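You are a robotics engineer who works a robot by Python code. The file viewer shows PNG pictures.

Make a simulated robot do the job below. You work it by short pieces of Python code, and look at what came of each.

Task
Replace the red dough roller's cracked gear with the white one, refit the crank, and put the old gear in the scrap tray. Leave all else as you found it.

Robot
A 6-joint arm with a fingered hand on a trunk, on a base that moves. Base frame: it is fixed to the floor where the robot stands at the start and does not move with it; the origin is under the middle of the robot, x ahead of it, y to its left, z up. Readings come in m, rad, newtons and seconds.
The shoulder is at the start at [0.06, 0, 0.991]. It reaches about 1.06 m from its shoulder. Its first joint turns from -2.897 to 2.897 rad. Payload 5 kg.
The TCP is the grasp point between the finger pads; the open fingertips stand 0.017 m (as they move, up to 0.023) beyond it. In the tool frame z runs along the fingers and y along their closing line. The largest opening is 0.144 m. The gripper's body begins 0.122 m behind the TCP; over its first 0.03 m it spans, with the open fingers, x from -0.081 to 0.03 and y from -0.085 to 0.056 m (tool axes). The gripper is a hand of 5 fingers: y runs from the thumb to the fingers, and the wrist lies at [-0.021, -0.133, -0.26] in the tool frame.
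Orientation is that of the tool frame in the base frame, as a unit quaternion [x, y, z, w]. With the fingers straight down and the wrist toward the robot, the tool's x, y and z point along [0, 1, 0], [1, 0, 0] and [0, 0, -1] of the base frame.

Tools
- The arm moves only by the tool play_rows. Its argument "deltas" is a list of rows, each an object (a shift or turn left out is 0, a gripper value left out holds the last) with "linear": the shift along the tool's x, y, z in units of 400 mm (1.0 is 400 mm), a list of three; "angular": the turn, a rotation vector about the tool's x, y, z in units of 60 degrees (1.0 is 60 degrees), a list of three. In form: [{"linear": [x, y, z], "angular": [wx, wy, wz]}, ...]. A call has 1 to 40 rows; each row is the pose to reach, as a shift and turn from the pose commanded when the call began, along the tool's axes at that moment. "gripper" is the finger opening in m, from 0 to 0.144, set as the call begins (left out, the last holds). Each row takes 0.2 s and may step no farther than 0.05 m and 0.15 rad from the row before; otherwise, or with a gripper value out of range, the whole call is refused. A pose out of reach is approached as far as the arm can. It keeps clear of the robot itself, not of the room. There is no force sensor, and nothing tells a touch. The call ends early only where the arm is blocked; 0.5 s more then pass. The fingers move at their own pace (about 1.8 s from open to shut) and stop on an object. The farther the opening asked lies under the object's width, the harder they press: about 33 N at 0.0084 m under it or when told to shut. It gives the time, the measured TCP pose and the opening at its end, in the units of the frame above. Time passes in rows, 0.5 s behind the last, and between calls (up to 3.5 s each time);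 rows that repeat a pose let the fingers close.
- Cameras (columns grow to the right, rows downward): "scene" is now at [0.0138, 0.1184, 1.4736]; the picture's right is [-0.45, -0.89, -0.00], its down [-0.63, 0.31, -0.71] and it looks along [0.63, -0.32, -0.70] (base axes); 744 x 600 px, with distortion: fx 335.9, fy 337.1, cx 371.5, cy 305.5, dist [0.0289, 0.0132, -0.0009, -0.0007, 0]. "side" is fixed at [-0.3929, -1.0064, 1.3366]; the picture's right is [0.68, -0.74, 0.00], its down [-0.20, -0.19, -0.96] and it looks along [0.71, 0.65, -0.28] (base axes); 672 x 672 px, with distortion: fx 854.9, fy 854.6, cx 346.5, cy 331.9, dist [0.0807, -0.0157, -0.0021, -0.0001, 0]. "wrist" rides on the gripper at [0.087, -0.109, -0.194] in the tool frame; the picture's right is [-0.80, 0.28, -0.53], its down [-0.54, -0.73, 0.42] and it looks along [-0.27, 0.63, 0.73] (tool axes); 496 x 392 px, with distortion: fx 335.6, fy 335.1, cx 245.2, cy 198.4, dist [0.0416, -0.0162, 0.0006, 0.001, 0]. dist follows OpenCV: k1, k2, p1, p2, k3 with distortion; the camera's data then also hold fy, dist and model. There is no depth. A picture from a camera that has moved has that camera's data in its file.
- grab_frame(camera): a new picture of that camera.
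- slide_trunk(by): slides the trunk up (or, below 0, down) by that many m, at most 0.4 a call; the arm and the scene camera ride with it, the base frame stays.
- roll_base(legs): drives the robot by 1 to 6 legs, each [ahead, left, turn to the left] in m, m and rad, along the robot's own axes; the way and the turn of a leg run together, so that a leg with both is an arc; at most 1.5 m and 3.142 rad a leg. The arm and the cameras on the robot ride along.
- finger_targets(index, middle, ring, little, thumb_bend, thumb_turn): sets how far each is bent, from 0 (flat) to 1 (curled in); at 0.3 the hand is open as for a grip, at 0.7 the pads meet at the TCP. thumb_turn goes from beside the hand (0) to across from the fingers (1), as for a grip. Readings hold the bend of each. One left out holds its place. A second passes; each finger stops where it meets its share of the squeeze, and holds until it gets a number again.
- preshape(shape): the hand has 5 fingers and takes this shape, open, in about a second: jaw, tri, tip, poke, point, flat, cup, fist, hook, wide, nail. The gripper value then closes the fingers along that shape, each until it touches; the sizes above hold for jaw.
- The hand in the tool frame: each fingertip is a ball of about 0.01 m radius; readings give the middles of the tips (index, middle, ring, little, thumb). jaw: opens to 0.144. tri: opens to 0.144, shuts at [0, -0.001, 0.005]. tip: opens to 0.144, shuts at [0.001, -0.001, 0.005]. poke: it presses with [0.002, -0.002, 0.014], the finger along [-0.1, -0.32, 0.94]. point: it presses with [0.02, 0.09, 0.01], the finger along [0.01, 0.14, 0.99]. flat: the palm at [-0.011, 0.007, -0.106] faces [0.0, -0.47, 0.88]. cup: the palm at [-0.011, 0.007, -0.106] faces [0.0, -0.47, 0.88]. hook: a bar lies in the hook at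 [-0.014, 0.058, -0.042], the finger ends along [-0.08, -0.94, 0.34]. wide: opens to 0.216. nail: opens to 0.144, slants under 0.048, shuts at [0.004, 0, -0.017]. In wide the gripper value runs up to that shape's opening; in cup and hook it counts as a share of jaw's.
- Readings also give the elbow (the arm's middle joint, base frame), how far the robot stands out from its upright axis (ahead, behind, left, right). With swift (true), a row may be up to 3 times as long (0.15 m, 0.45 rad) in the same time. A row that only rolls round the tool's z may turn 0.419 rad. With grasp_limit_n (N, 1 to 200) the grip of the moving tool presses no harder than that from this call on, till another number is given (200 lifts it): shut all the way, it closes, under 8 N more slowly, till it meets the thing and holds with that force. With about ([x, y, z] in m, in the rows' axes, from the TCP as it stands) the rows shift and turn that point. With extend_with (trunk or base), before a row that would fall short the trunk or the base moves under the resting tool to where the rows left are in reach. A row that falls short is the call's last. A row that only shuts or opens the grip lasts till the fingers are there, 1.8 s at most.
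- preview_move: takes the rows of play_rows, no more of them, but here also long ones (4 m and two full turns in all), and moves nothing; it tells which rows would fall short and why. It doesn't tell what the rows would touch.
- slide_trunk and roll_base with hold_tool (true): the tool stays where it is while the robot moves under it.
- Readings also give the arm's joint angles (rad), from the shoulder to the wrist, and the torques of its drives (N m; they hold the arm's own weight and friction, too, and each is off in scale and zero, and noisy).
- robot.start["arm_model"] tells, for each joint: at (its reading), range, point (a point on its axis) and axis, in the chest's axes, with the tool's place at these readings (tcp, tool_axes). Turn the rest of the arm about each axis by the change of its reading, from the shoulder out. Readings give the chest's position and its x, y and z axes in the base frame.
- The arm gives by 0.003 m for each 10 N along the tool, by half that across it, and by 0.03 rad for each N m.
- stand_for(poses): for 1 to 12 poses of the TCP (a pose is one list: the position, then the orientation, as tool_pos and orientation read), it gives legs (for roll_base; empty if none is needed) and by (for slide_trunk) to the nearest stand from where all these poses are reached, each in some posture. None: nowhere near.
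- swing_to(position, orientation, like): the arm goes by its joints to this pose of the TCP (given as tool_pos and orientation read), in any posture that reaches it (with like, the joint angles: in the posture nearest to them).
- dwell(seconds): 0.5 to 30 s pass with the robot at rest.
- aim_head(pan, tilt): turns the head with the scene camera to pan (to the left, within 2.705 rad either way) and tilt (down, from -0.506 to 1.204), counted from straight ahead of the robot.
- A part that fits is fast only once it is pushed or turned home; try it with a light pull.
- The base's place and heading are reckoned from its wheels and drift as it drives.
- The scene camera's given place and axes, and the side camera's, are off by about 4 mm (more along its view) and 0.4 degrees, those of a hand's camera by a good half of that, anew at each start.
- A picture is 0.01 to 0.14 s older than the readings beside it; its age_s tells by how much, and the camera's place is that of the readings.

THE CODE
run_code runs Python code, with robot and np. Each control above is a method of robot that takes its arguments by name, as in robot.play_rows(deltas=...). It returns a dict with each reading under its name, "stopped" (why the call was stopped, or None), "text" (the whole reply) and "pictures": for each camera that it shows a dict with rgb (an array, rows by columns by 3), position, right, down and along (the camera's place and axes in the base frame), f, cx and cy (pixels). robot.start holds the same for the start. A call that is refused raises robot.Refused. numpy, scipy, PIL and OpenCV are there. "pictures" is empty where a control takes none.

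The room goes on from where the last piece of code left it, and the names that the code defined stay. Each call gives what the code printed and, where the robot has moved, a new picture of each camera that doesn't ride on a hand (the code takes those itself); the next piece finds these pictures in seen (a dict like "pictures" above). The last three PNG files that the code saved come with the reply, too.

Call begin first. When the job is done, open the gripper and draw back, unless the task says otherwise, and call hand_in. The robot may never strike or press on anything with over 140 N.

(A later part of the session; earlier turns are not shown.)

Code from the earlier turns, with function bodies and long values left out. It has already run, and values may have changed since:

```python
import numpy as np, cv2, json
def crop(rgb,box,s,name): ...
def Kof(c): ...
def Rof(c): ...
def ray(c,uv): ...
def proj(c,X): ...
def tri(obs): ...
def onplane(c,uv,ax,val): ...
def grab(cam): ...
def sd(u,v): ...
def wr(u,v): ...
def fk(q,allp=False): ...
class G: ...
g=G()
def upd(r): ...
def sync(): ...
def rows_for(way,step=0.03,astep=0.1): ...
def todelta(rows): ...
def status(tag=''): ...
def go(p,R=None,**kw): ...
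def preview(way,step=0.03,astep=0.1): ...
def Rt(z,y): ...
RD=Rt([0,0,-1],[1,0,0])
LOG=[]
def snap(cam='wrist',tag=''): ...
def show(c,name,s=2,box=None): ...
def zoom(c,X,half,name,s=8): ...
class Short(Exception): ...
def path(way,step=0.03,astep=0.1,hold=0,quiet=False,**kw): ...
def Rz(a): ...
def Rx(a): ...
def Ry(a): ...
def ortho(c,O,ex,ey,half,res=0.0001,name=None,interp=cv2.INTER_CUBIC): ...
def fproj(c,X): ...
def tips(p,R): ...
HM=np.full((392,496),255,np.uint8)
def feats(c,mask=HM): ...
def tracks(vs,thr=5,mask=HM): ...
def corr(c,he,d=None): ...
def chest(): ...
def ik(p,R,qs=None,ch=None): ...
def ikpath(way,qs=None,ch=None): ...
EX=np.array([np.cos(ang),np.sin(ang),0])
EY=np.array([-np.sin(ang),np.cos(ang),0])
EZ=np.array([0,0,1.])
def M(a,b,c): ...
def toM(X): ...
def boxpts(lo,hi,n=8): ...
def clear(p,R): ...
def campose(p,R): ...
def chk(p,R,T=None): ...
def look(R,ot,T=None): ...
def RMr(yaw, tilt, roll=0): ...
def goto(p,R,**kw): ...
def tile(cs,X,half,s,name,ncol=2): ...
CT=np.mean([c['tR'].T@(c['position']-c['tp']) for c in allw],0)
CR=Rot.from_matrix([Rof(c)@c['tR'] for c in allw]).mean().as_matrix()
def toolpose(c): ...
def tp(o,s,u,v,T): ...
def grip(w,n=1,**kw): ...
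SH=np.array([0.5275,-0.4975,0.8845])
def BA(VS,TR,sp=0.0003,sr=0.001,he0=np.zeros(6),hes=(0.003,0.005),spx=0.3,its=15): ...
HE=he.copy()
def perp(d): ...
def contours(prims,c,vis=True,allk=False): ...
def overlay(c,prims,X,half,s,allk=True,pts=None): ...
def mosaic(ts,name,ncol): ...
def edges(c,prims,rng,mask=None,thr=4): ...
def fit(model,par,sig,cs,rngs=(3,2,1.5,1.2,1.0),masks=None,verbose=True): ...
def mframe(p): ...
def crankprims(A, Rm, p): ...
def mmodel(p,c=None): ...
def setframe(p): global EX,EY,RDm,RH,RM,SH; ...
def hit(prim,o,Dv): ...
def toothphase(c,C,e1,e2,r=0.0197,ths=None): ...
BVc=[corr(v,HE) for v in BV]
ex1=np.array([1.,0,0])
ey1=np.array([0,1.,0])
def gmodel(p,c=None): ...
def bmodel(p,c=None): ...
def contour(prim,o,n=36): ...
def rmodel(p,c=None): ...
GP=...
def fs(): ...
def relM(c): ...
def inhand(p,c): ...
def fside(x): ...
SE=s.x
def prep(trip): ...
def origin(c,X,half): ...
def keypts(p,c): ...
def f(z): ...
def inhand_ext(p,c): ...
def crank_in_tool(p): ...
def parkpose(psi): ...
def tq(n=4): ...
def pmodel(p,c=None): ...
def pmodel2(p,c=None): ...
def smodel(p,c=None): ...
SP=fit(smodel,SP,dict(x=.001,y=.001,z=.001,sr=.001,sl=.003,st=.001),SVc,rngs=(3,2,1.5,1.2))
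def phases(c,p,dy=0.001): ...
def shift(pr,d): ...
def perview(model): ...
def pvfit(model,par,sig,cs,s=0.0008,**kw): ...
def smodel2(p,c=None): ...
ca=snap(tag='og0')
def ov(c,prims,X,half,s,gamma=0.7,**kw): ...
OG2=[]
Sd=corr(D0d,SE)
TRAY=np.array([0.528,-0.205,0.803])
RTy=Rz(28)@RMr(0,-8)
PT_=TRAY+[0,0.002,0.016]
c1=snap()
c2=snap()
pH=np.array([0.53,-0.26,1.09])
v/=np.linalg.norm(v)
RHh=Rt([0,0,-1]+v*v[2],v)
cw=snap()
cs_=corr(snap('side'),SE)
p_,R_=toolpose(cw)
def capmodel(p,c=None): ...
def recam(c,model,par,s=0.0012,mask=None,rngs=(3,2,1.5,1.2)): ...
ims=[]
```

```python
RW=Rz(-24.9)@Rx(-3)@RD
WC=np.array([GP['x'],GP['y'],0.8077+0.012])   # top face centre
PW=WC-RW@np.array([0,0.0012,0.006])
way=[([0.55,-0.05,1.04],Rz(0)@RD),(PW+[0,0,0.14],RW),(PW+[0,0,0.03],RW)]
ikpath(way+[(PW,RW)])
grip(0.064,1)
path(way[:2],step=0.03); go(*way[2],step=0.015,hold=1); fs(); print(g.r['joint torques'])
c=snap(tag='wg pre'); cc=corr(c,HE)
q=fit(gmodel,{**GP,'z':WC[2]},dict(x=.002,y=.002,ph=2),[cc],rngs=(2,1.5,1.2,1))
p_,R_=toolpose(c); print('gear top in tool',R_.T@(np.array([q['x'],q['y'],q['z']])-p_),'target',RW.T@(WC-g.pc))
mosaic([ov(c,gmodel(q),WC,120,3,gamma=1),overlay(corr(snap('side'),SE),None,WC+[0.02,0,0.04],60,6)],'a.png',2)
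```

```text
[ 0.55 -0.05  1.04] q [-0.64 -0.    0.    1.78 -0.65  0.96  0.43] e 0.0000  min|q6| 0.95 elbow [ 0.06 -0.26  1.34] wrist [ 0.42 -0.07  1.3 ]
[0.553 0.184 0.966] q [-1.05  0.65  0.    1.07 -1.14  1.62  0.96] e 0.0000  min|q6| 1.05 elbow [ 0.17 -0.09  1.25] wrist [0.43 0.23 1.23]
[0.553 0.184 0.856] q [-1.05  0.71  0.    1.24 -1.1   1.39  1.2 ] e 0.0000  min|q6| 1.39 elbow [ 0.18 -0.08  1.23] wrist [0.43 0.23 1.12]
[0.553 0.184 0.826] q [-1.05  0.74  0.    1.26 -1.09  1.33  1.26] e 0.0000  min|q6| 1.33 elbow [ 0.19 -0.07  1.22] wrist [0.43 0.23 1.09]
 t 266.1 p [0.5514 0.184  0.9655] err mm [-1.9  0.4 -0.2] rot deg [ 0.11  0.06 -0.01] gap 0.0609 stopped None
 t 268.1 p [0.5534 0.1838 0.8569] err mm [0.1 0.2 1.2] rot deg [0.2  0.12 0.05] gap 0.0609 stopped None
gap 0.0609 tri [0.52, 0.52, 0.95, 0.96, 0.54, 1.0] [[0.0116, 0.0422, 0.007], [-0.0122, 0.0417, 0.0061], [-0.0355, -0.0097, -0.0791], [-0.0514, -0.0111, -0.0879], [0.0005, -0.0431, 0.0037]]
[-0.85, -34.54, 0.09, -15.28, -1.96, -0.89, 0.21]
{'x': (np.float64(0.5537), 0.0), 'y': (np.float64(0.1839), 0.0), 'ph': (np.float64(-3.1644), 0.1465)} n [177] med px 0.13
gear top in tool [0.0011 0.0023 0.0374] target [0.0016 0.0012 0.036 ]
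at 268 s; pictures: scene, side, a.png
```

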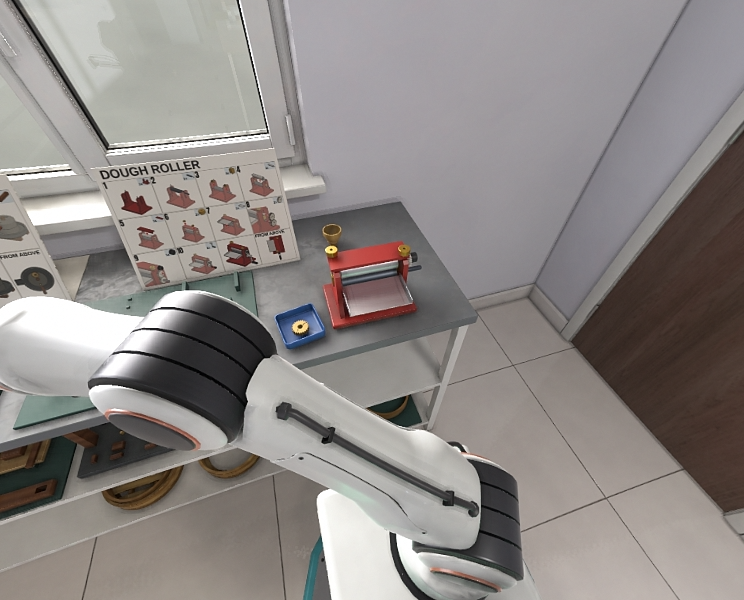

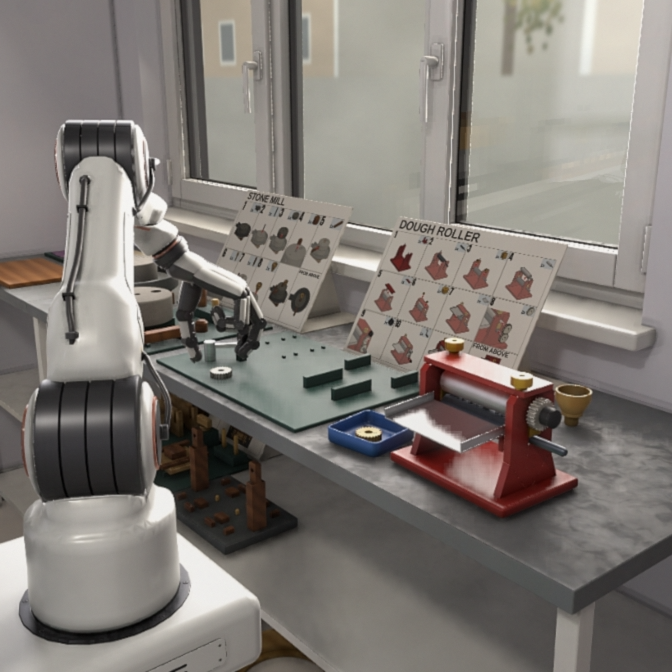

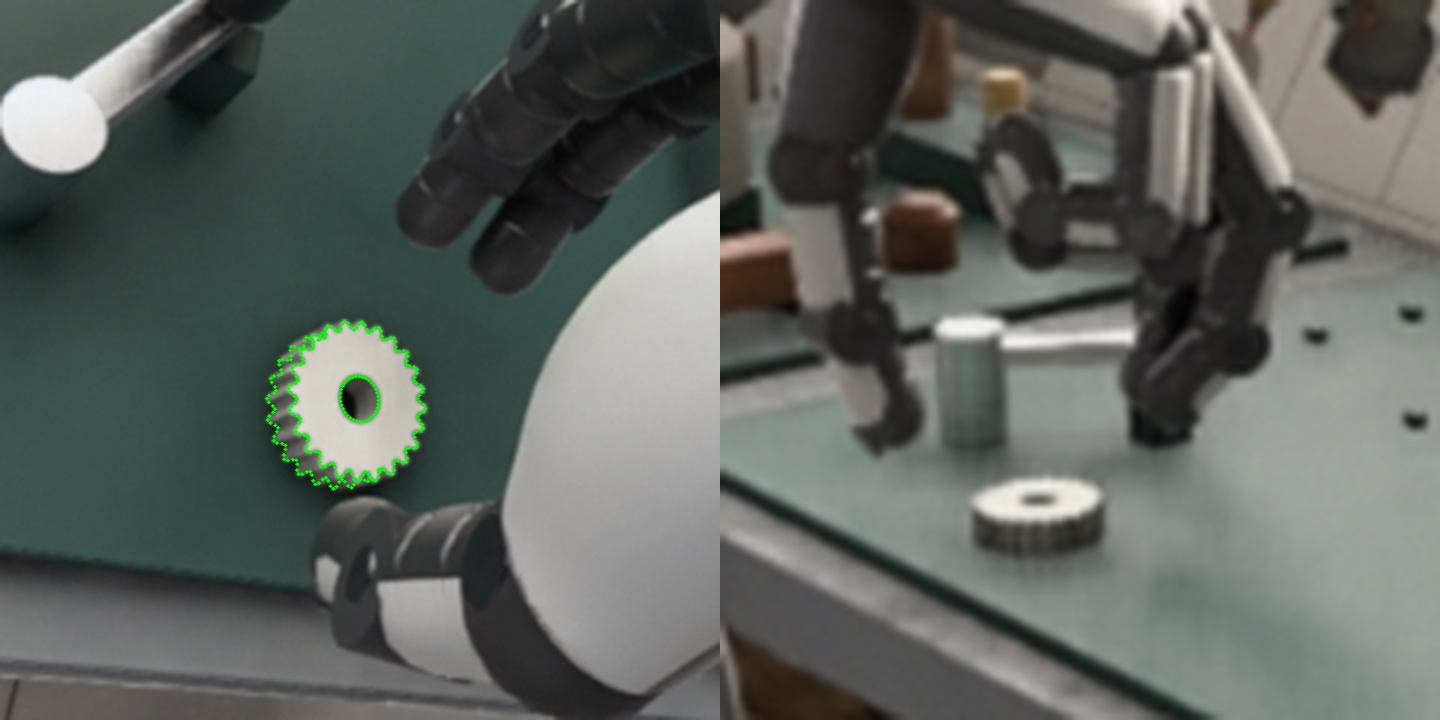

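```python
PW=PW+RW@np.array([-0.0005,0.0006,0])
grip(0.054,1)
for dz in (0.012,0.005,0.003,0.0015,0.0,-0.0015,-0.003,-0.0045):
    go(PW+[0,0,dz],RW,step=0.005,hold=1,quiet=True); print(dz,g.p[2],np.round((g.p-g.pc)*1000,1),g.r['joint torques'],g.r['finger_gap'])
    if g.r['joint torques'][1]>-32.8: break
c=snap(tag='wg down'); fs()
mosaic([ov(c,None,WC,90,4,gamma=1),overlay(corr(snap('side'),SE),None,WC+[0.0,0,0.02],36,10)],'a.png',2)
```

```text
0.012 0.8382 [-1.3  1.2  0.5] [-0.56, -34.49, 0.19, -15.74, -2.04, -0.69, 0.29] 0.0521
0.005 0.831 [-1.2  1.1  0.3] [-0.53, -34.89, 0.34, -15.67, -2.09, -0.72, 0.16] 0.0521
0.003 0.8292 [-1.4  0.1  0.5] [-0.64, -33.71, -0.05, -16.06, -1.96, -0.61, 0.17] 0.0521
0.0015 0.8268 [-0.3  1.3 -0.4] [0.04, -34.64, 0.08, -15.86, -1.96, -0.71, 0.23] 0.0521
0.0 0.8272 [-0.6 -1.1  1.5] [-0.37, -33.34, 0.07, -15.63, -2.09, -0.61, 0.15] 0.0521
-0.0015 0.8269 [-0.2 -1.1  2.7] [-0.63, -32.76, 0.24, -14.63, -1.9, -0.6, 0.26] 0.0519
gap 0.0519 tri [0.55, 0.55, 0.95, 0.96, 0.56, 1.0] [[0.0114, 0.0358, 0.006], [-0.0115, 0.0375, 0.0047], [-0.0354, -0.0102, -0.0786], [-0.0514, -0.0111, -0.0879], [-0.0002, -0.0378, 0.0041]]
at 273 s; pictures: scene, side, a.png
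```

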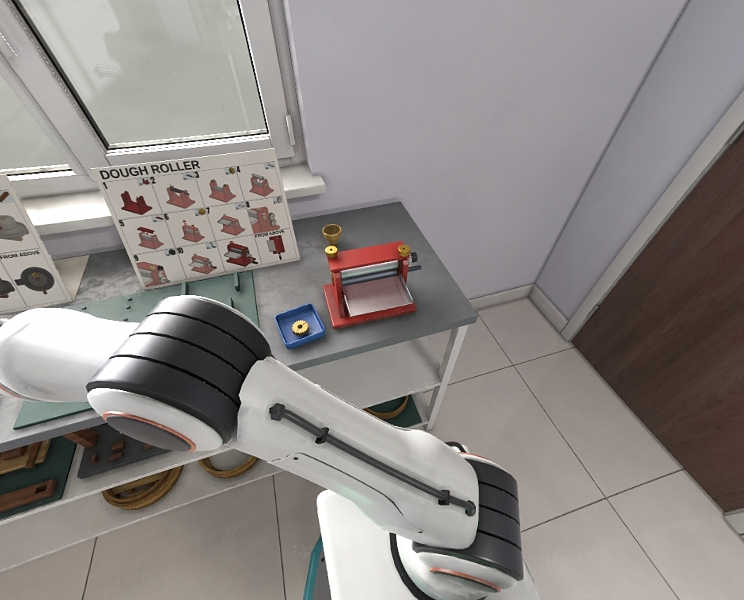

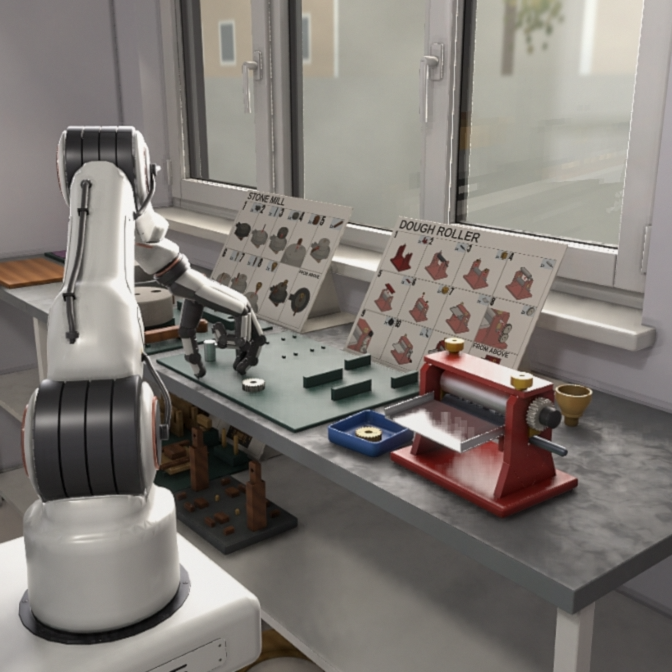

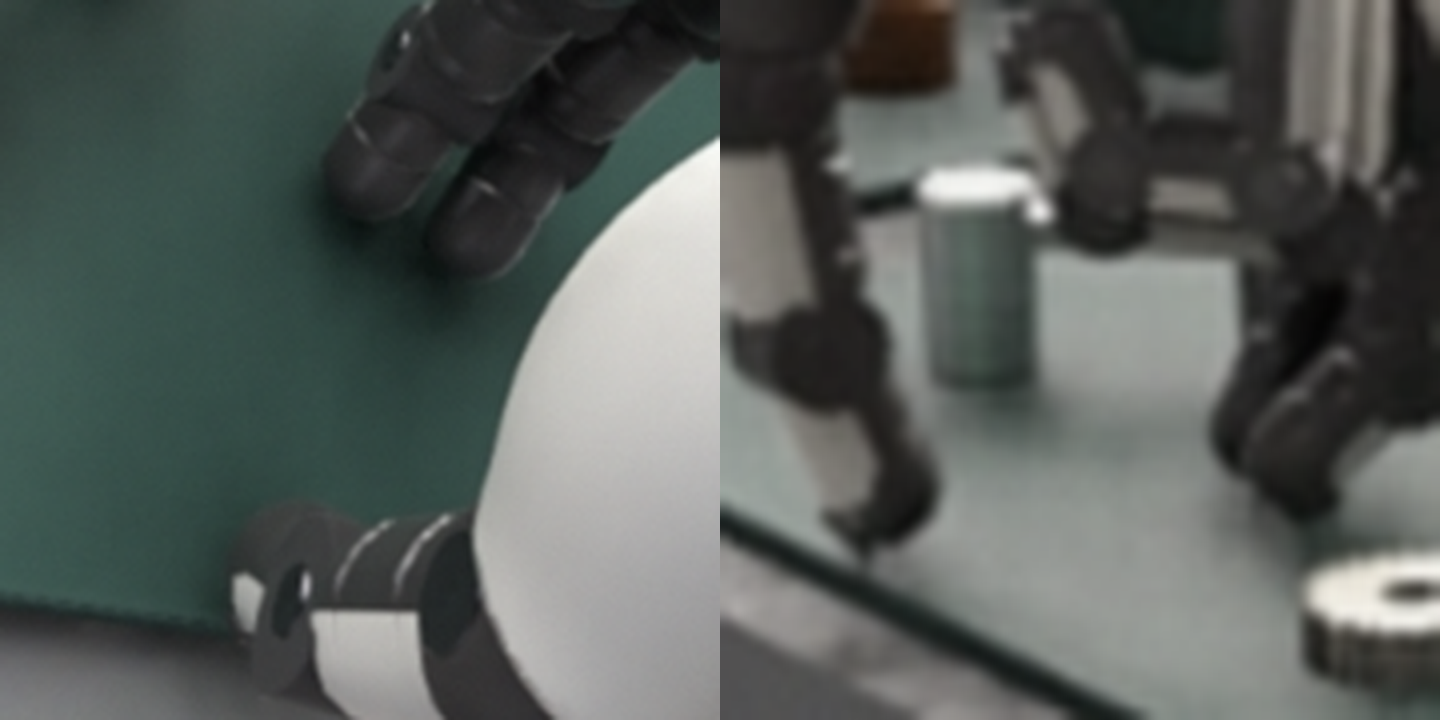

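```python
MATZ_TCP=0.8272
cs_=corr(snap('side'),SE); W2=onplane(cs_,(253.3,382.3),2,0.8205); print(W2,W2-WC)
go(PW+[0,0,0.03],RW,step=0.008); go(PW+[0,0,0.09],RW,step=0.02)
WV=[]
for p,R in [(W2+[0.0,-0.05,0.09],Rz(-10)@RD),(W2+[0.03,-0.06,0.085],Rz(25)@Ry(12)@RD)]:
    go(p,R,hold=1); WV.append(snap(tag='wg2'))
mosaic([c['rgb'] for c in WV],'a.png',2)
mosaic([ov(c,None,W2,45,6,gamma=1) for c in WV],'b.png',2)
```

```text
[0.5483 0.0859 0.8205] [-0.006  -0.0969  0.0008]
 t 274.6 p [0.5529 0.1828 0.8565] err mm [-0.8 -0.1  0.8] rot deg [0.15 0.22 0.14] gap 0.0536 stopped None
 t 275.6 p [0.5532 0.1811 0.9166] err mm [-0.5 -1.8  0.9] rot deg [0.15 0.22 0.14] gap 0.0536 stopped None
 t 277.1 p [0.5479 0.0359 0.9103] err mm [-0.4 -0.  -0.2] rot deg [ 0.07 -0.09  0.02] gap 0.0536 stopped None
 t 278.9 p [0.5777 0.0252 0.9057] err mm [-0.6 -0.7  0.2] rot deg [-0.02  0.14  0.14] gap 0.0536 stopped None
at 279 s; pictures: scene, side, a.png, b.png
```

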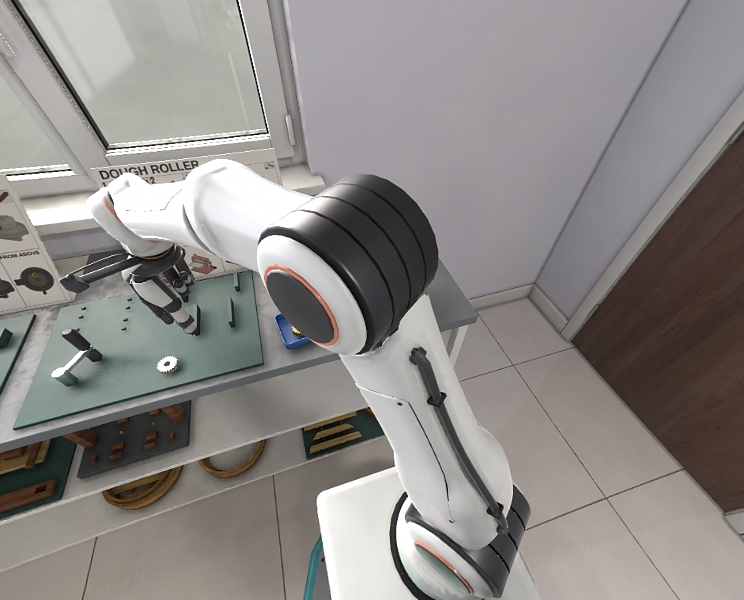

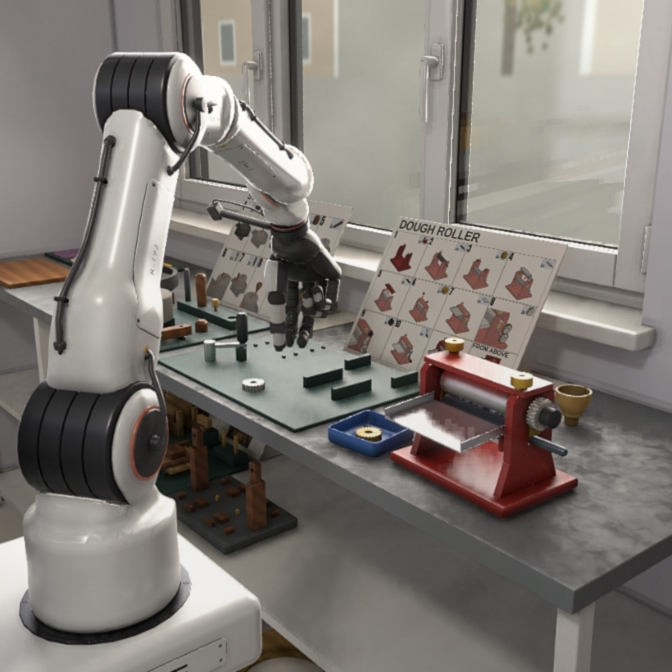

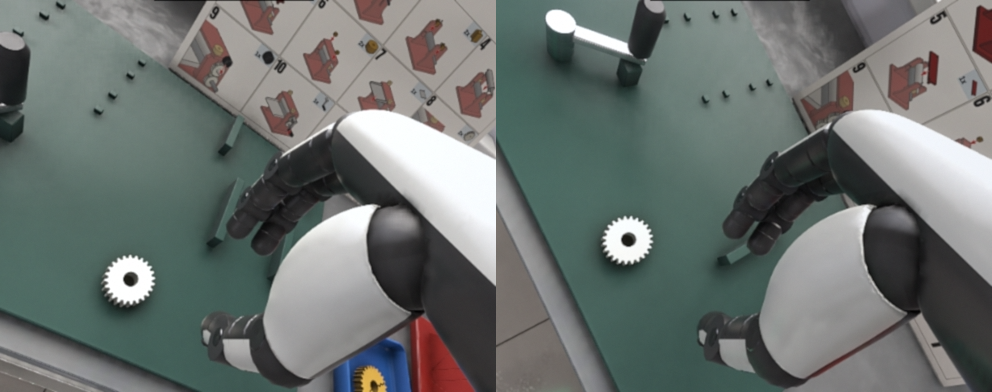

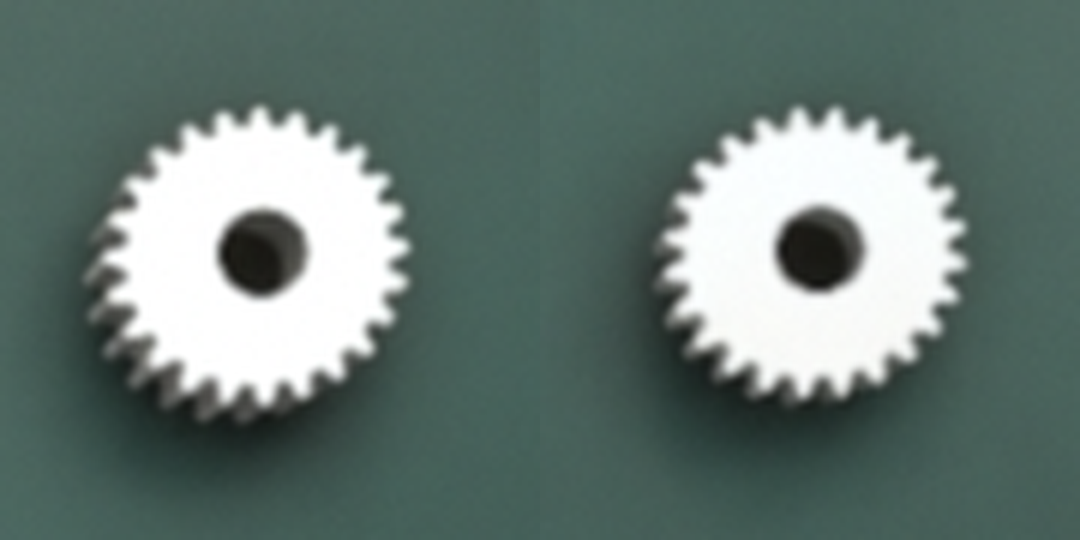

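```python
WVc=[corr(c,HE) for c in WV]
def rfit(c,C):
    q=fit(rmodel,dict(x=C[0],y=C[1],z=C[2],rb=.0059),dict(x=.003,y=.003),[c],rngs=(3,2,1.5,1.2),verbose=False);return np.array([q['x'],q['y'],q['z']])
W2[2]=0.8197
Cs=[rfit(c,W2) for c in WVc]; phs=[toothphase(c,C,ex1,ey1) for c,C in zip(WVc,Cs)]; print(Cs,phs)
WC=np.mean(Cs,0); ph=np.mean([p[0] for p in phs])
psi=(ph+8.2)%15-15; print('psi',psi)
RW=Rz(psi)@Rx(-3)@RD
PW=WC-RW@np.array([0,0.0012,0.006]); PW[2]=0.8265
ikpath([(PW+[0,0,0.06],RW),(PW,RW)])
grip(0.06,1)
go(PW+[0,0,0.06],RW); cs=[]
for dz in (0.03,0.012):
    go(PW+[0,0,dz],RW,step=0.008,hold=1); c=snap(); cs.append(c); C=rfit(corr(c,HE),WC); p_,R_=toolpose(c); print(C,'in tool',R_.T@(C-p_),'target',RW.T@(WC-g.pc),g.r['joint torques'])
mosaic([ov(c,None,WC,90,4,gamma=1) for c in cs],'a.png',2)
```

```text
[array([0.551 , 0.0888, 0.8197]), array([0.5511, 0.0887, 0.8197])] [(np.float64(5.814038633662381), np.float64(35.95324442553625)), (np.float64(5.917503942161377), np.float64(35.417032000923314))]
psi -0.934228712088121
[0.55  0.089 0.887] q [-0.89  0.35  0.    1.72 -0.95  0.86  0.98] e 0.0000  min|q6| 0.78 elbow [ 0.14 -0.17  1.31] wrist [0.42 0.08 1.15]
[0.55  0.089 0.826] q [-0.89  0.43  0.    1.77 -1.02  0.76  1.15] e 0.0000  min|q6| 0.76 elbow [ 0.16 -0.16  1.3 ] wrist [0.42 0.08 1.09]
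 t 280.9 p [0.5493 0.0885 0.8893] err mm [-0.6 -0.6  2.8] rot deg [ 0.16  0.05 -0.04] gap 0.0586 stopped None
 t 282.2 p [0.5486 0.0898 0.8594] err mm [-1.3  0.7  2.9] rot deg [0.25 0.14 0.12] gap 0.0586 stopped None
[0.5516 0.0904 0.8197] in tool [0.0024 0.003  0.0387] target [0.0016 0.0012 0.0368] [-0.28, -27.85, 0.36, -15.96, -1.41, -1.09, 0.16]
 t 283.3 p [0.5485 0.0899 0.8409] err mm [-1.4  0.8  2.4] rot deg [0.24 0.14 0.04] gap 0.0586 stopped None
[0.5504 0.0912 0.8197] in tool [0.0021 0.0014 0.0186] target [0.0007 0.0012 0.0188] [-0.83, -27.67, -0.27, -15.64, -1.38, -0.93, 0.21]
at 283 s; pictures: scene, side, a.png
```

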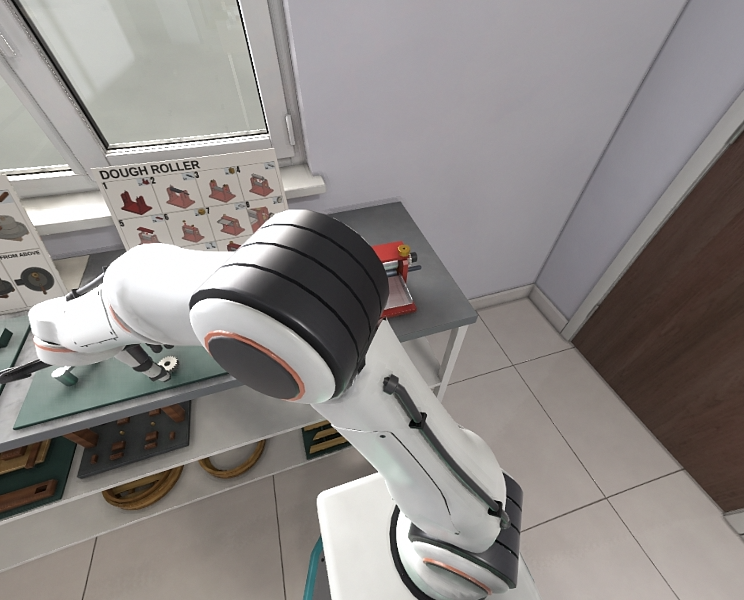

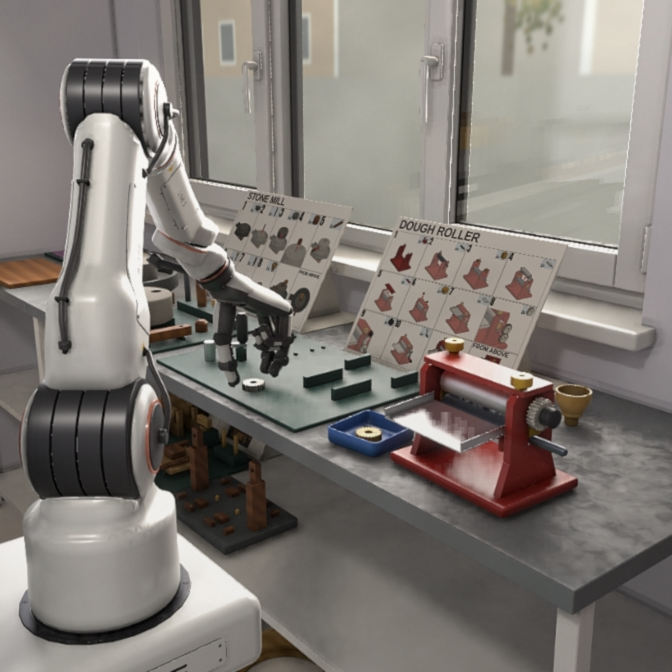

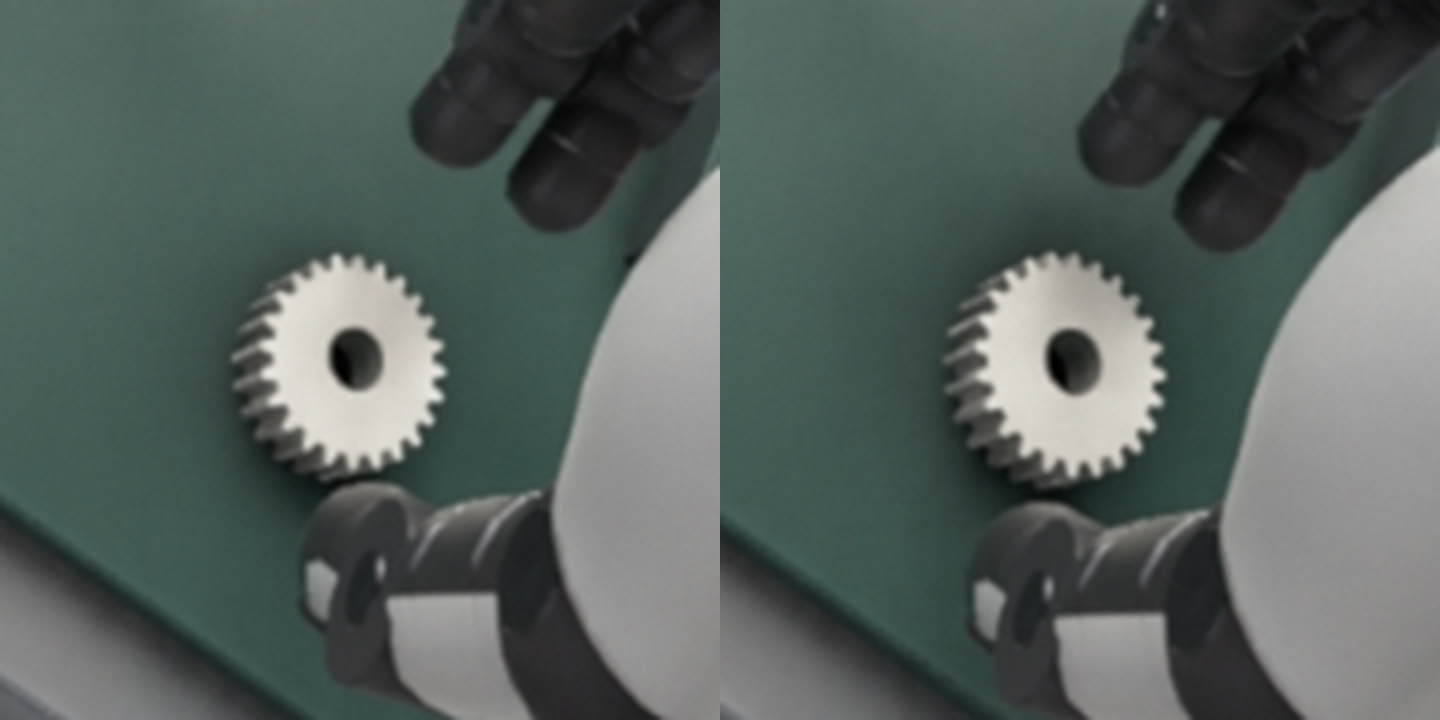

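```python
PW=PW+RW@np.array([0.001,0.0005,0])
for dz in (0.004,0.001,-0.0005,-0.002,-0.0035):
    go(PW+[0,0,dz],RW,step=0.004,hold=1,quiet=True); print(dz,g.p[2],np.round((g.p-g.pc)*1000,1),g.r['joint torques'],g.r['finger_gap'])
    if g.r['joint torques'][1]>-26.6: break
c0=snap(tag='wg down2'); C=rfit(corr(c0,HE),WC); print(C)
if np.linalg.norm(C[:2]-WC[:2])<0.004:
    grip(0.045,2,grasp_limit_n=14); fs()
    grip(0.02,4); fs(); status(); print(g.r['joint torques'])
c1=snap(tag='wg grip')
mosaic([ov(c0,None,WC,60,5,gamma=1),ov(c1,None,WC,60,5,gamma=1),overlay(corr(snap('side'),SE),None,WC+[0.0,0,0.01],30,10)],'a.png',3)
```

```text
0.004 0.8325 [-0.5 -0.3  2.1] [-0.22, -27.74, -0.01, -15.48, -1.41, -0.9, 0.24] 0.0586
0.001 0.8284 [-0.5  0.7  1. ] [-0.24, -28.76, -0.39, -15.28, -1.33, -0.94, 0.17] 0.0586
-0.0005 0.8273 [-1.4 -0.2  1.4] [-0.42, -28.12, -0.43, -15.2, -1.21, -0.81, 0.16] 0.0586
-0.002 0.828 [-2.7  0.7  3.6] [-0.72, -28.12, -0.06, -15.44, -1.24, -0.82, 0.14] 0.0586
-0.0035 0.8253 [-0.1 -0.3  2.4] [-0.72, -26.61, -0.22, -14.19, -1.0, -1.01, 0.22] 0.0586
[0.5506 0.0892 0.8197]
gap 0.0444 tri [0.57, 0.6, 0.96, 0.97, 0.59, 1.0] [[0.0125, 0.0327, 0.0045], [-0.0118, 0.0294, 0.0034], [-0.0354, -0.0109, -0.0802], [-0.0506, -0.0108, -0.0894], [0.0003, -0.0296, 0.0032]]
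gap 0.0355 tri [0.62, 0.61, 1.0, 1.0, 0.61, 1.0] [[0.0117, 0.025, 0.0055], [-0.0121, 0.027, 0.0052], [-0.0348, -0.0092, -0.0911], [-0.0515, -0.0085, -0.0988], [0.0003, -0.0245, 0.0035]]
 t 289.1 p [0.5496 0.0919 0.8258] err mm [-0.8  1.8  2.9] rot deg [ 0.24 -0.02  0.12] gap 0.0355 stopped None
[-1.05, -25.9, -0.46, -13.72, -0.72, -0.48, 0.06]
at 289 s; pictures: scene, side, a.png
```

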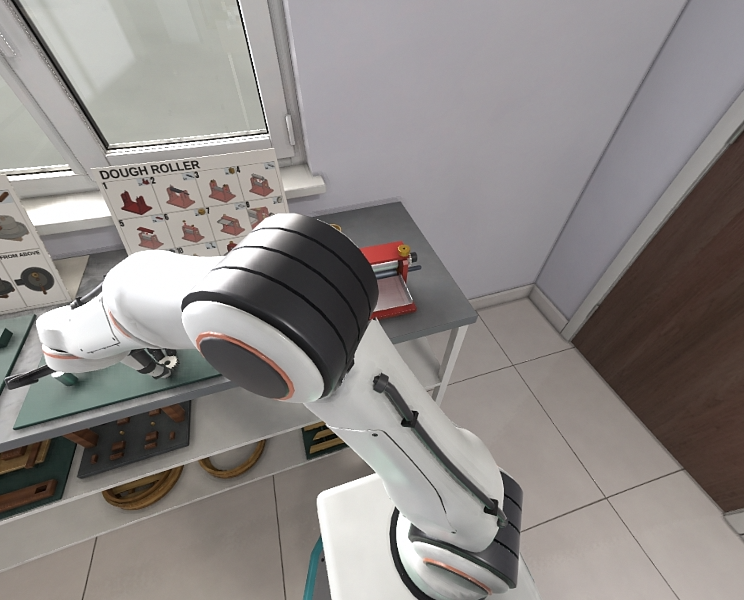

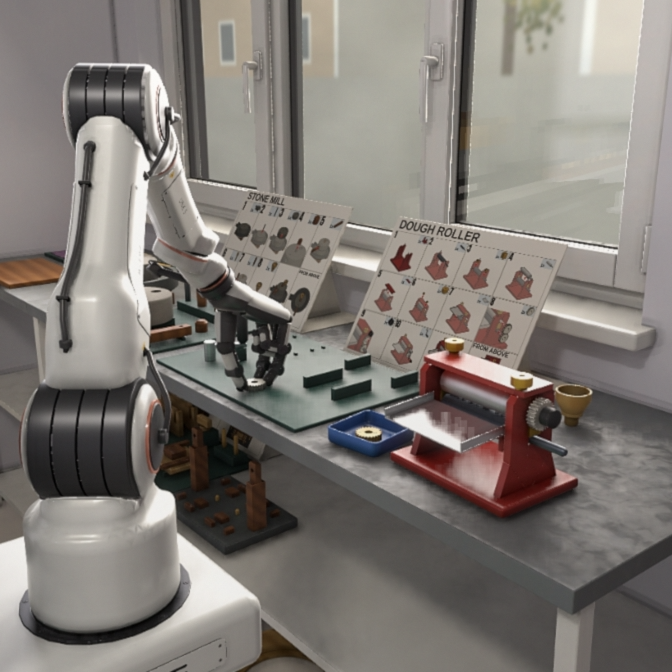

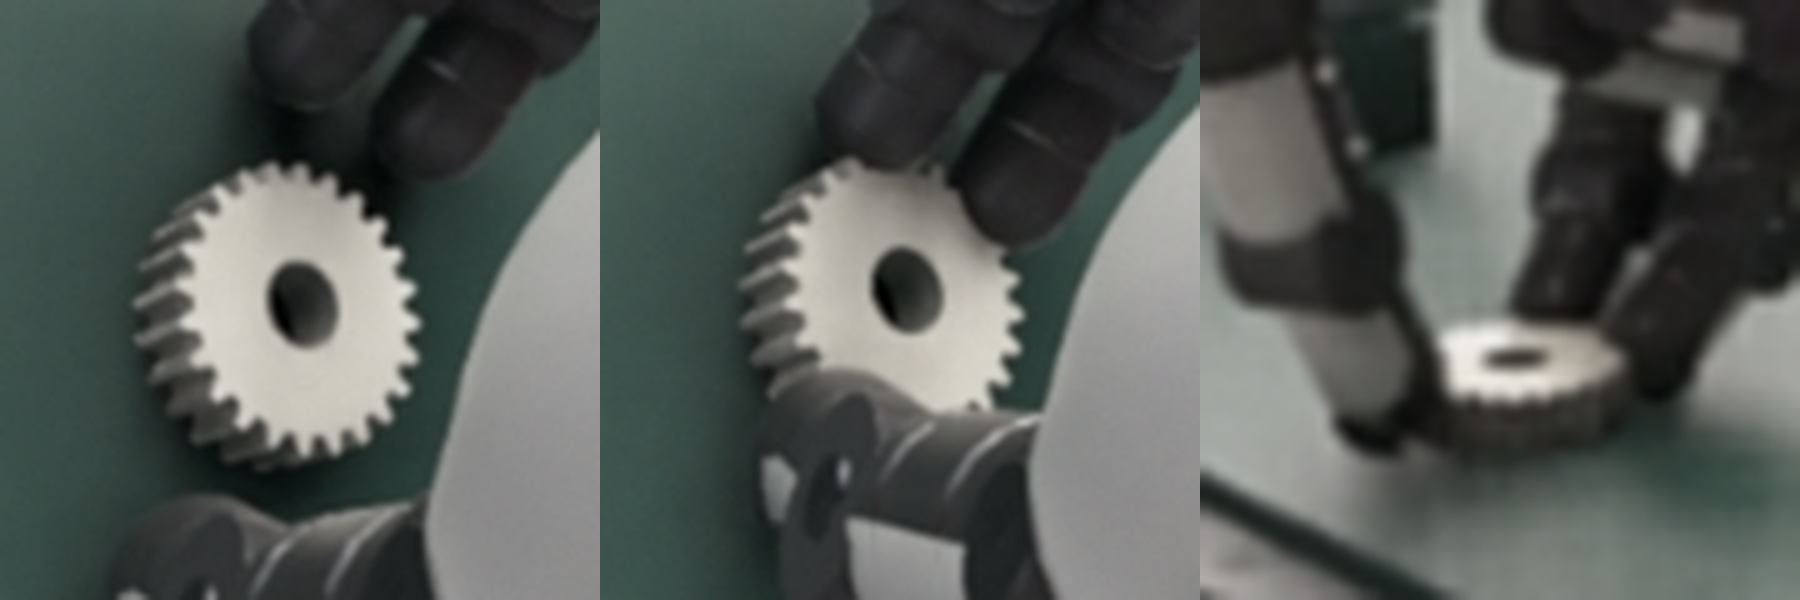

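```python
def toolcam(c):
    t=dict(c);t.pop('f32',None);t['position']=CT.copy();t['right'],t['down'],t['along']=CR;return corr(t,HE)
def fmask(tips=None,grow=0.0115):
    tips=np.array(g.r['fingertips'] if tips is None else tips);tc=toolcam(LOG[0]);m=np.full((392,496),255,np.uint8)
    for k,back in ((0,[0.002,0.03,-0.04]),(1,[0,0.03,-0.04]),(4,[0.0,-0.02,-0.04])):
        for s in np.linspace(0,1,8):
            X=tips[k]+s*np.array(back);d=(X-tc['position'])@tc['along'];u,v=fproj(tc,X)[0]
            cv2.circle(m,(int(round(u)),int(round(v))),int(round((grow+(0.004*min(1,2*s) if k==4 else 0))/d*335.6)),0,-1)
    cv2.fillPoly(m,[np.array([[264,300],[266,275],[276,245],[300,220],[335,205],[335,105],[496,100],[496,392],[264,392]],np.int32)],0);return m
def gin(p,c=None):
    C=np.array([p['x'],p['y'],p['z']]);R=Rx(p['rx'])@Ry(p['ry']);n=R[:,2]
    # phase measured from tool y toward tool x
    return [('gear',C+n*p['t'],C,p['rr'],p.get('fl','ab') if isinstance(p.get('fl','ab'),str) else 'ab',p['rt'],np.radians(p['ph']),R[:,1]),('ring',C,n,p['rb'],'a')]
def ginfit(c,p0,tips=None,sig=None,rngs=(1.5,1.2,1,1),verbose=True):
    tc=toolcam(c);return fit(gin,p0,sig or dict(x=.002,y=.002,z=.002,rx=5,ry=5,ph=3),[tc],rngs=rngs,masks=[fmask(tips)],verbose=verbose),tc
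def ginit(c,p0):
    tc=toolcam(c);q=fit(lambda p,c:gin(p)[1:],p0,dict(x=.003,y=.003),[tc],rngs=(4,3,2,1.5),verbose=False)
    R=Rx(q['rx'])@Ry(q['ry']);q['ph']=toothphase(tc,np.array([q['x'],q['y'],q['z']]),R[:,1],R[:,0],0.0195,np.radians(np.arange(-105,-45,15/16)))[0];return q
GI=dict(x=0.0,y=0.0012,z=0.0065,rx=0,ry=3,ph=6.8,t=0.012,rr=GP['rr'],rt=GP['rt'],rb=0.0058)
# calibrate the apparent sizes on the free gear before the grip
q0,tc=ginfit(c0,ginit(c0,GI),tips=[[0.012,0.04,0.005],[-0.012,0.04,0.005],0*EZ,0*EZ,[0,-0.041,0.004]],sig=dict(x=.002,y=.002,z=.0003,rx=5,ry=5,ph=3,rr=.001,rt=.001,rb=.0005,t=.001))
GI.update({k:q0[k] for k in('rr','rt','rb','t')})
q1,tc1=ginfit(c1,ginit(c1,GI))
go(PW+[0,0,0.003],RW,step=0.002); go(PW+[0,0,0.012],RW,step=0.003,hold=1); c2=snap(); q2,tc2=ginfit(c2,ginit(c2,q1)); fs()
upd(robot.dwell(seconds=3)); c3=snap(); q3,tc3=ginfit(c3,ginit(c3,q2)); fs()
ts=[]
for q,t in ((q0,tc),(q1,tc1),(q2,tc2),(q3,tc3)):
    t2=dict(t);t2['rgb']=np.where(fmask()[...,None]>0,t['rgb'],t['rgb']//2+np.array([40,0,0],np.uint8));ts.append(overlay(t2,gin(q),np.array([0,0,0.008]),48,6))
mosaic(ts,'a.png',2)
```

```text
{'x': (np.float64(-0.001), 0.0001), 'y': (np.float64(0.0018), 0.0002), 'z': (np.float64(0.0065), 0.0003), 'rx': (np.float64(0.0817), 0.283), 'ry': (np.float64(3.0072), 0.2766), 'ph': (np.float64(6.9004), 0.1484), 'rr': (np.float64(0.0182), 0.0001), 'rt': (np.float64(0.0208), 0.0001), 'rb': (np.float64(0.006), 0.0001), 't': (np.float64(0.0116), 0.0001)} n [238] med px 0.12
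{'x': (np.float64(-0.0014), 0.0002), 'y': (np.float64(0.0041), 0.0003), 'z': (np.float64(0.0058), 0.0006), 'rx': (np.float64(-0.3614), 0.4492), 'ry': (np.float64(3.4731), 0.3654), 'ph': (np.float64(5.2038), 0.2139)} n [140] med px 0.12
 t 290.2 p [0.5487 0.0893 0.8305] err mm [-1.7 -0.8  1.1] rot deg [ 0.16  0.05 -0.04] gap 0.0349 stopped None
 t 291.2 p [0.5498 0.0912 0.8405] err mm [-0.6  1.1  2.1] rot deg [ 0.33  0.05 -0.04] gap 0.0346 stopped None
{'x': (np.float64(-0.0013), 0.0002), 'y': (np.float64(0.0028), 0.0003), 'z': (np.float64(0.0062), 0.0006), 'rx': (np.float64(0.2835), 0.402), 'ry': (np.float64(6.8705), 0.3347), 'ph': (np.float64(5.6538), 0.2015)} n [139] med px 0.12
gap 0.0346 tri [0.62, 0.61, 1.0, 1.0, 0.6, 1.0] [[0.0118, 0.0247, 0.0043], [-0.0121, 0.027, 0.0052], [-0.0363, -0.0062, -0.0924], [-0.0538, -0.0072, -0.0988], [0.0011, -0.0253, 0.0031]]
{'x': (np.float64(-0.0013), 0.0002), 'y': (np.float64(0.0022), 0.0003), 'z': (np.float64(0.0055), 0.0005), 'rx': (np.float64(-1.5583), 0.4038), 'ry': (np.float64(5.4832), 0.3622), 'ph': (np.float64(4.9194), 0.2044)} n [146] med px 0.13
gap 0.0348 tri [0.62, 0.62, 1.0, 1.0, 0.61, 1.0] [[0.0118, 0.0247, 0.0043], [-0.0131, 0.0259, 0.0048], [-0.0363, -0.0062, -0.0924], [-0.0538, -0.0072, -0.0988], [0.0011, -0.0253, 0.0031]]
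at 294 s; pictures: scene, side, a.png
```

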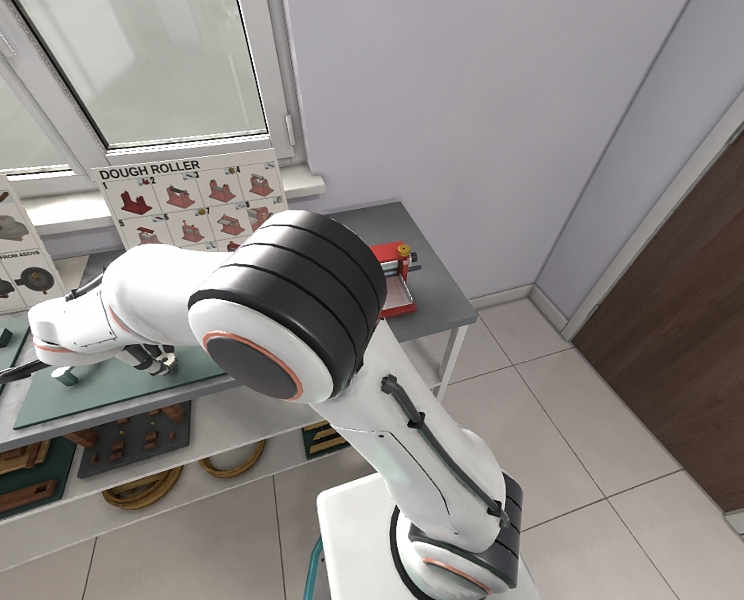

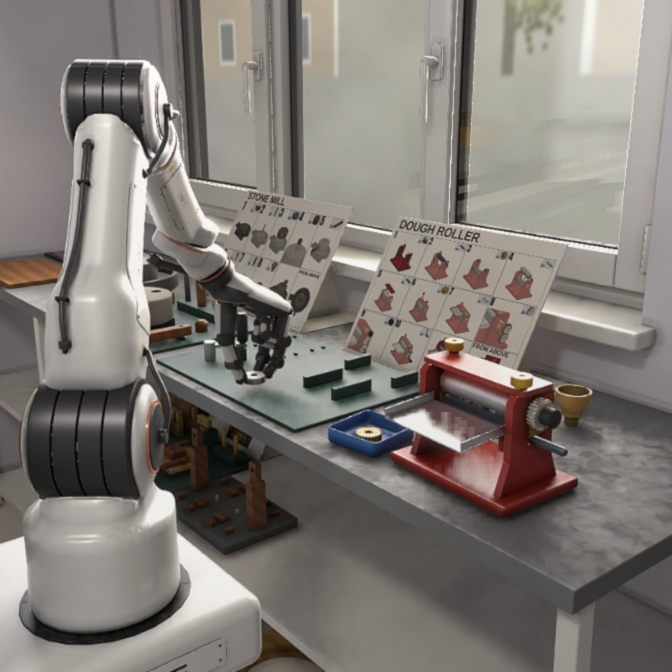

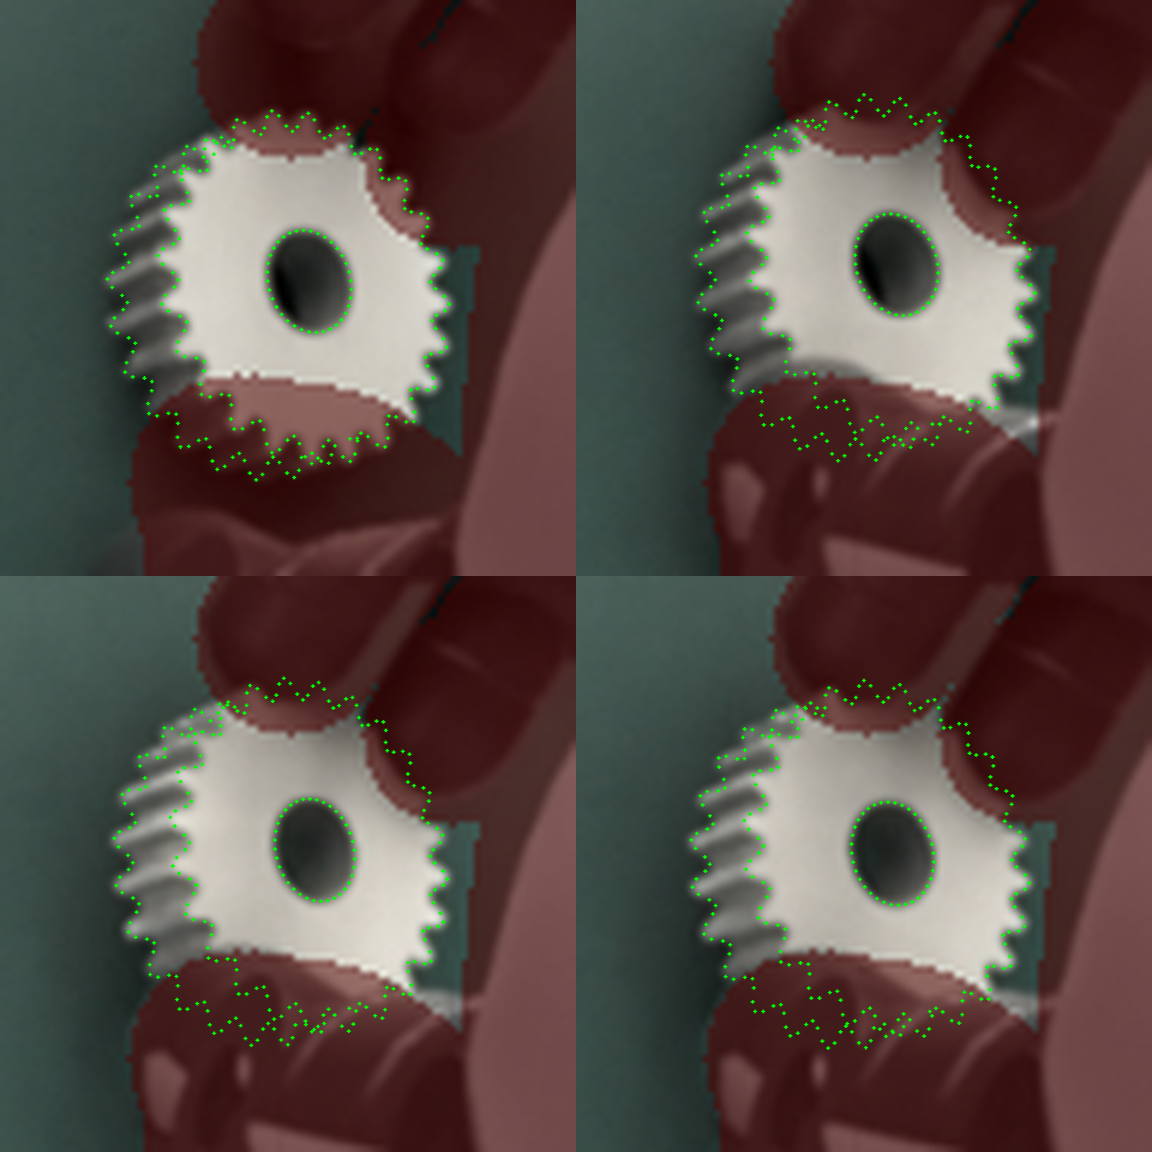

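```python
def gshow(q): return {k:round(q[k]*(1000 if k in 'xyz' else 1),2) for k in('x','y','z','rx','ry','ph')}
q=q3
for i in range(3):
    upd(robot.dwell(seconds=3)); c=snap(); q,tc=ginfit(c,q,verbose=False); print(gshow(q),g.r['finger_gap'])
GQ=q
```

```text
{'x': -1.36, 'y': 2.21, 'z': 5.58, 'rx': -1.63, 'ry': 5.44, 'ph': 4.89} 0.0348
{'x': -1.6, 'y': 2.09, 'z': 6.34, 'rx': -1.19, 'ry': 3.75, 'ph': 6.78} 0.0326
{'x': -1.46, 'y': 2.45, 'z': 6.52, 'rx': -1.39, 'ry': 3.63, 'ph': 6.1} 0.0327
at 303 s; pictures: scene, side
```

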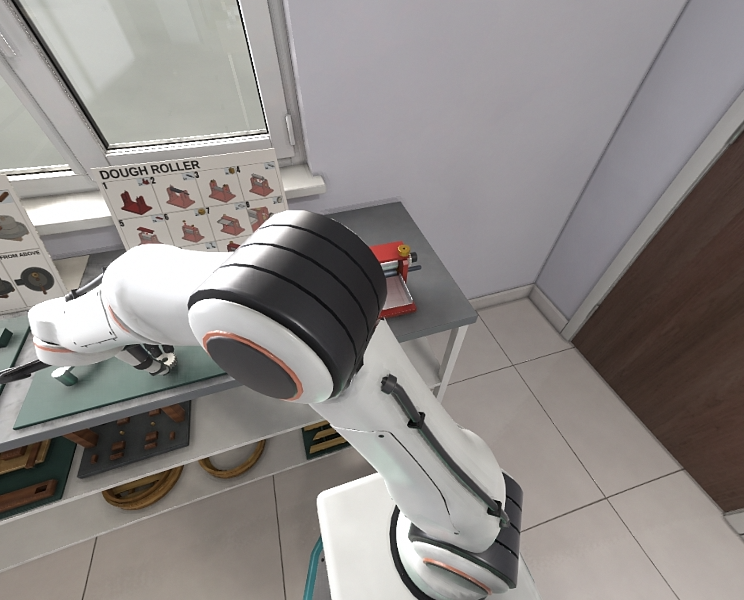

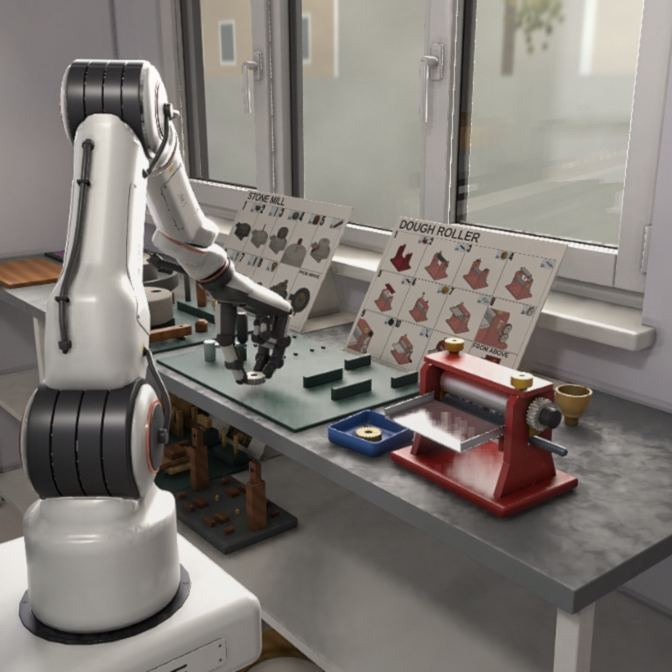

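```python
BV1=BVc[1]
mosaic([overlay(BV1,None,onplane(BV1,(165,222),2,0.82),50,6),overlay(WVc[0],None,onplane(WVc[0],(222,215),2,0.82),50,6)],'b.png',2)
Xr,e=tri([(BV1,(137,236)),(WVc[0],(211,240)),(Sd,(306.5,378))]); print(Xr,e)
def ribmodel(p,c=None):
    Rb=Rz(p['yaw']);C=np.array([p['x'],p['y'],p['z']-p['h']/2])+Rb[:,0]*p['l']/2
    return [('box3',C,Rb,np.array([p['l']/2,p['w']/2,p['h']/2]),'s')]
RP=dict(x=Xr[0]-0.002,y=Xr[1],z=Xr[2],l=0.08,w=0.008,h=0.017,yaw=-8.3)
Sd['cam']='side'
RP=pvfit(ribmodel,RP,dict(x=.003,y=.003,z=.002,l=.01,w=.001,h=.002,yaw=1),[BV1,WVc[0],Sd],rngs=(3,2,1.5,1.2),masks=[HM,fmask([[0.012,0.037,0.005],[-0.012,0.037,0.005],0*EZ,0*EZ,[0,-0.037,0.004]],0.013),None])
mosaic([overlay(c,perview(ribmodel)(RP,c),Xr+[0.03,0,-0.005],50,5) for c in (BV1,WVc[0],Sd)],'a.png',3)
```

```text
[0.6156 0.026  0.8225] [[1.6, 0.4], [2.0, -2.5], [-2.3, 1.3]]
{'x': 0.6143, 'y': 0.0234, 'z': 0.8279, 'l': 0.0821, 'w': 0.0096, 'h': 0.0211, 'yaw': -7.1883}
[[0.9, 0.4, -0.0], [-0.4, -1.4, -0.1], [-0.2, 0.2, 0.6]]
at 303 s; pictures: b.png, a.png
```

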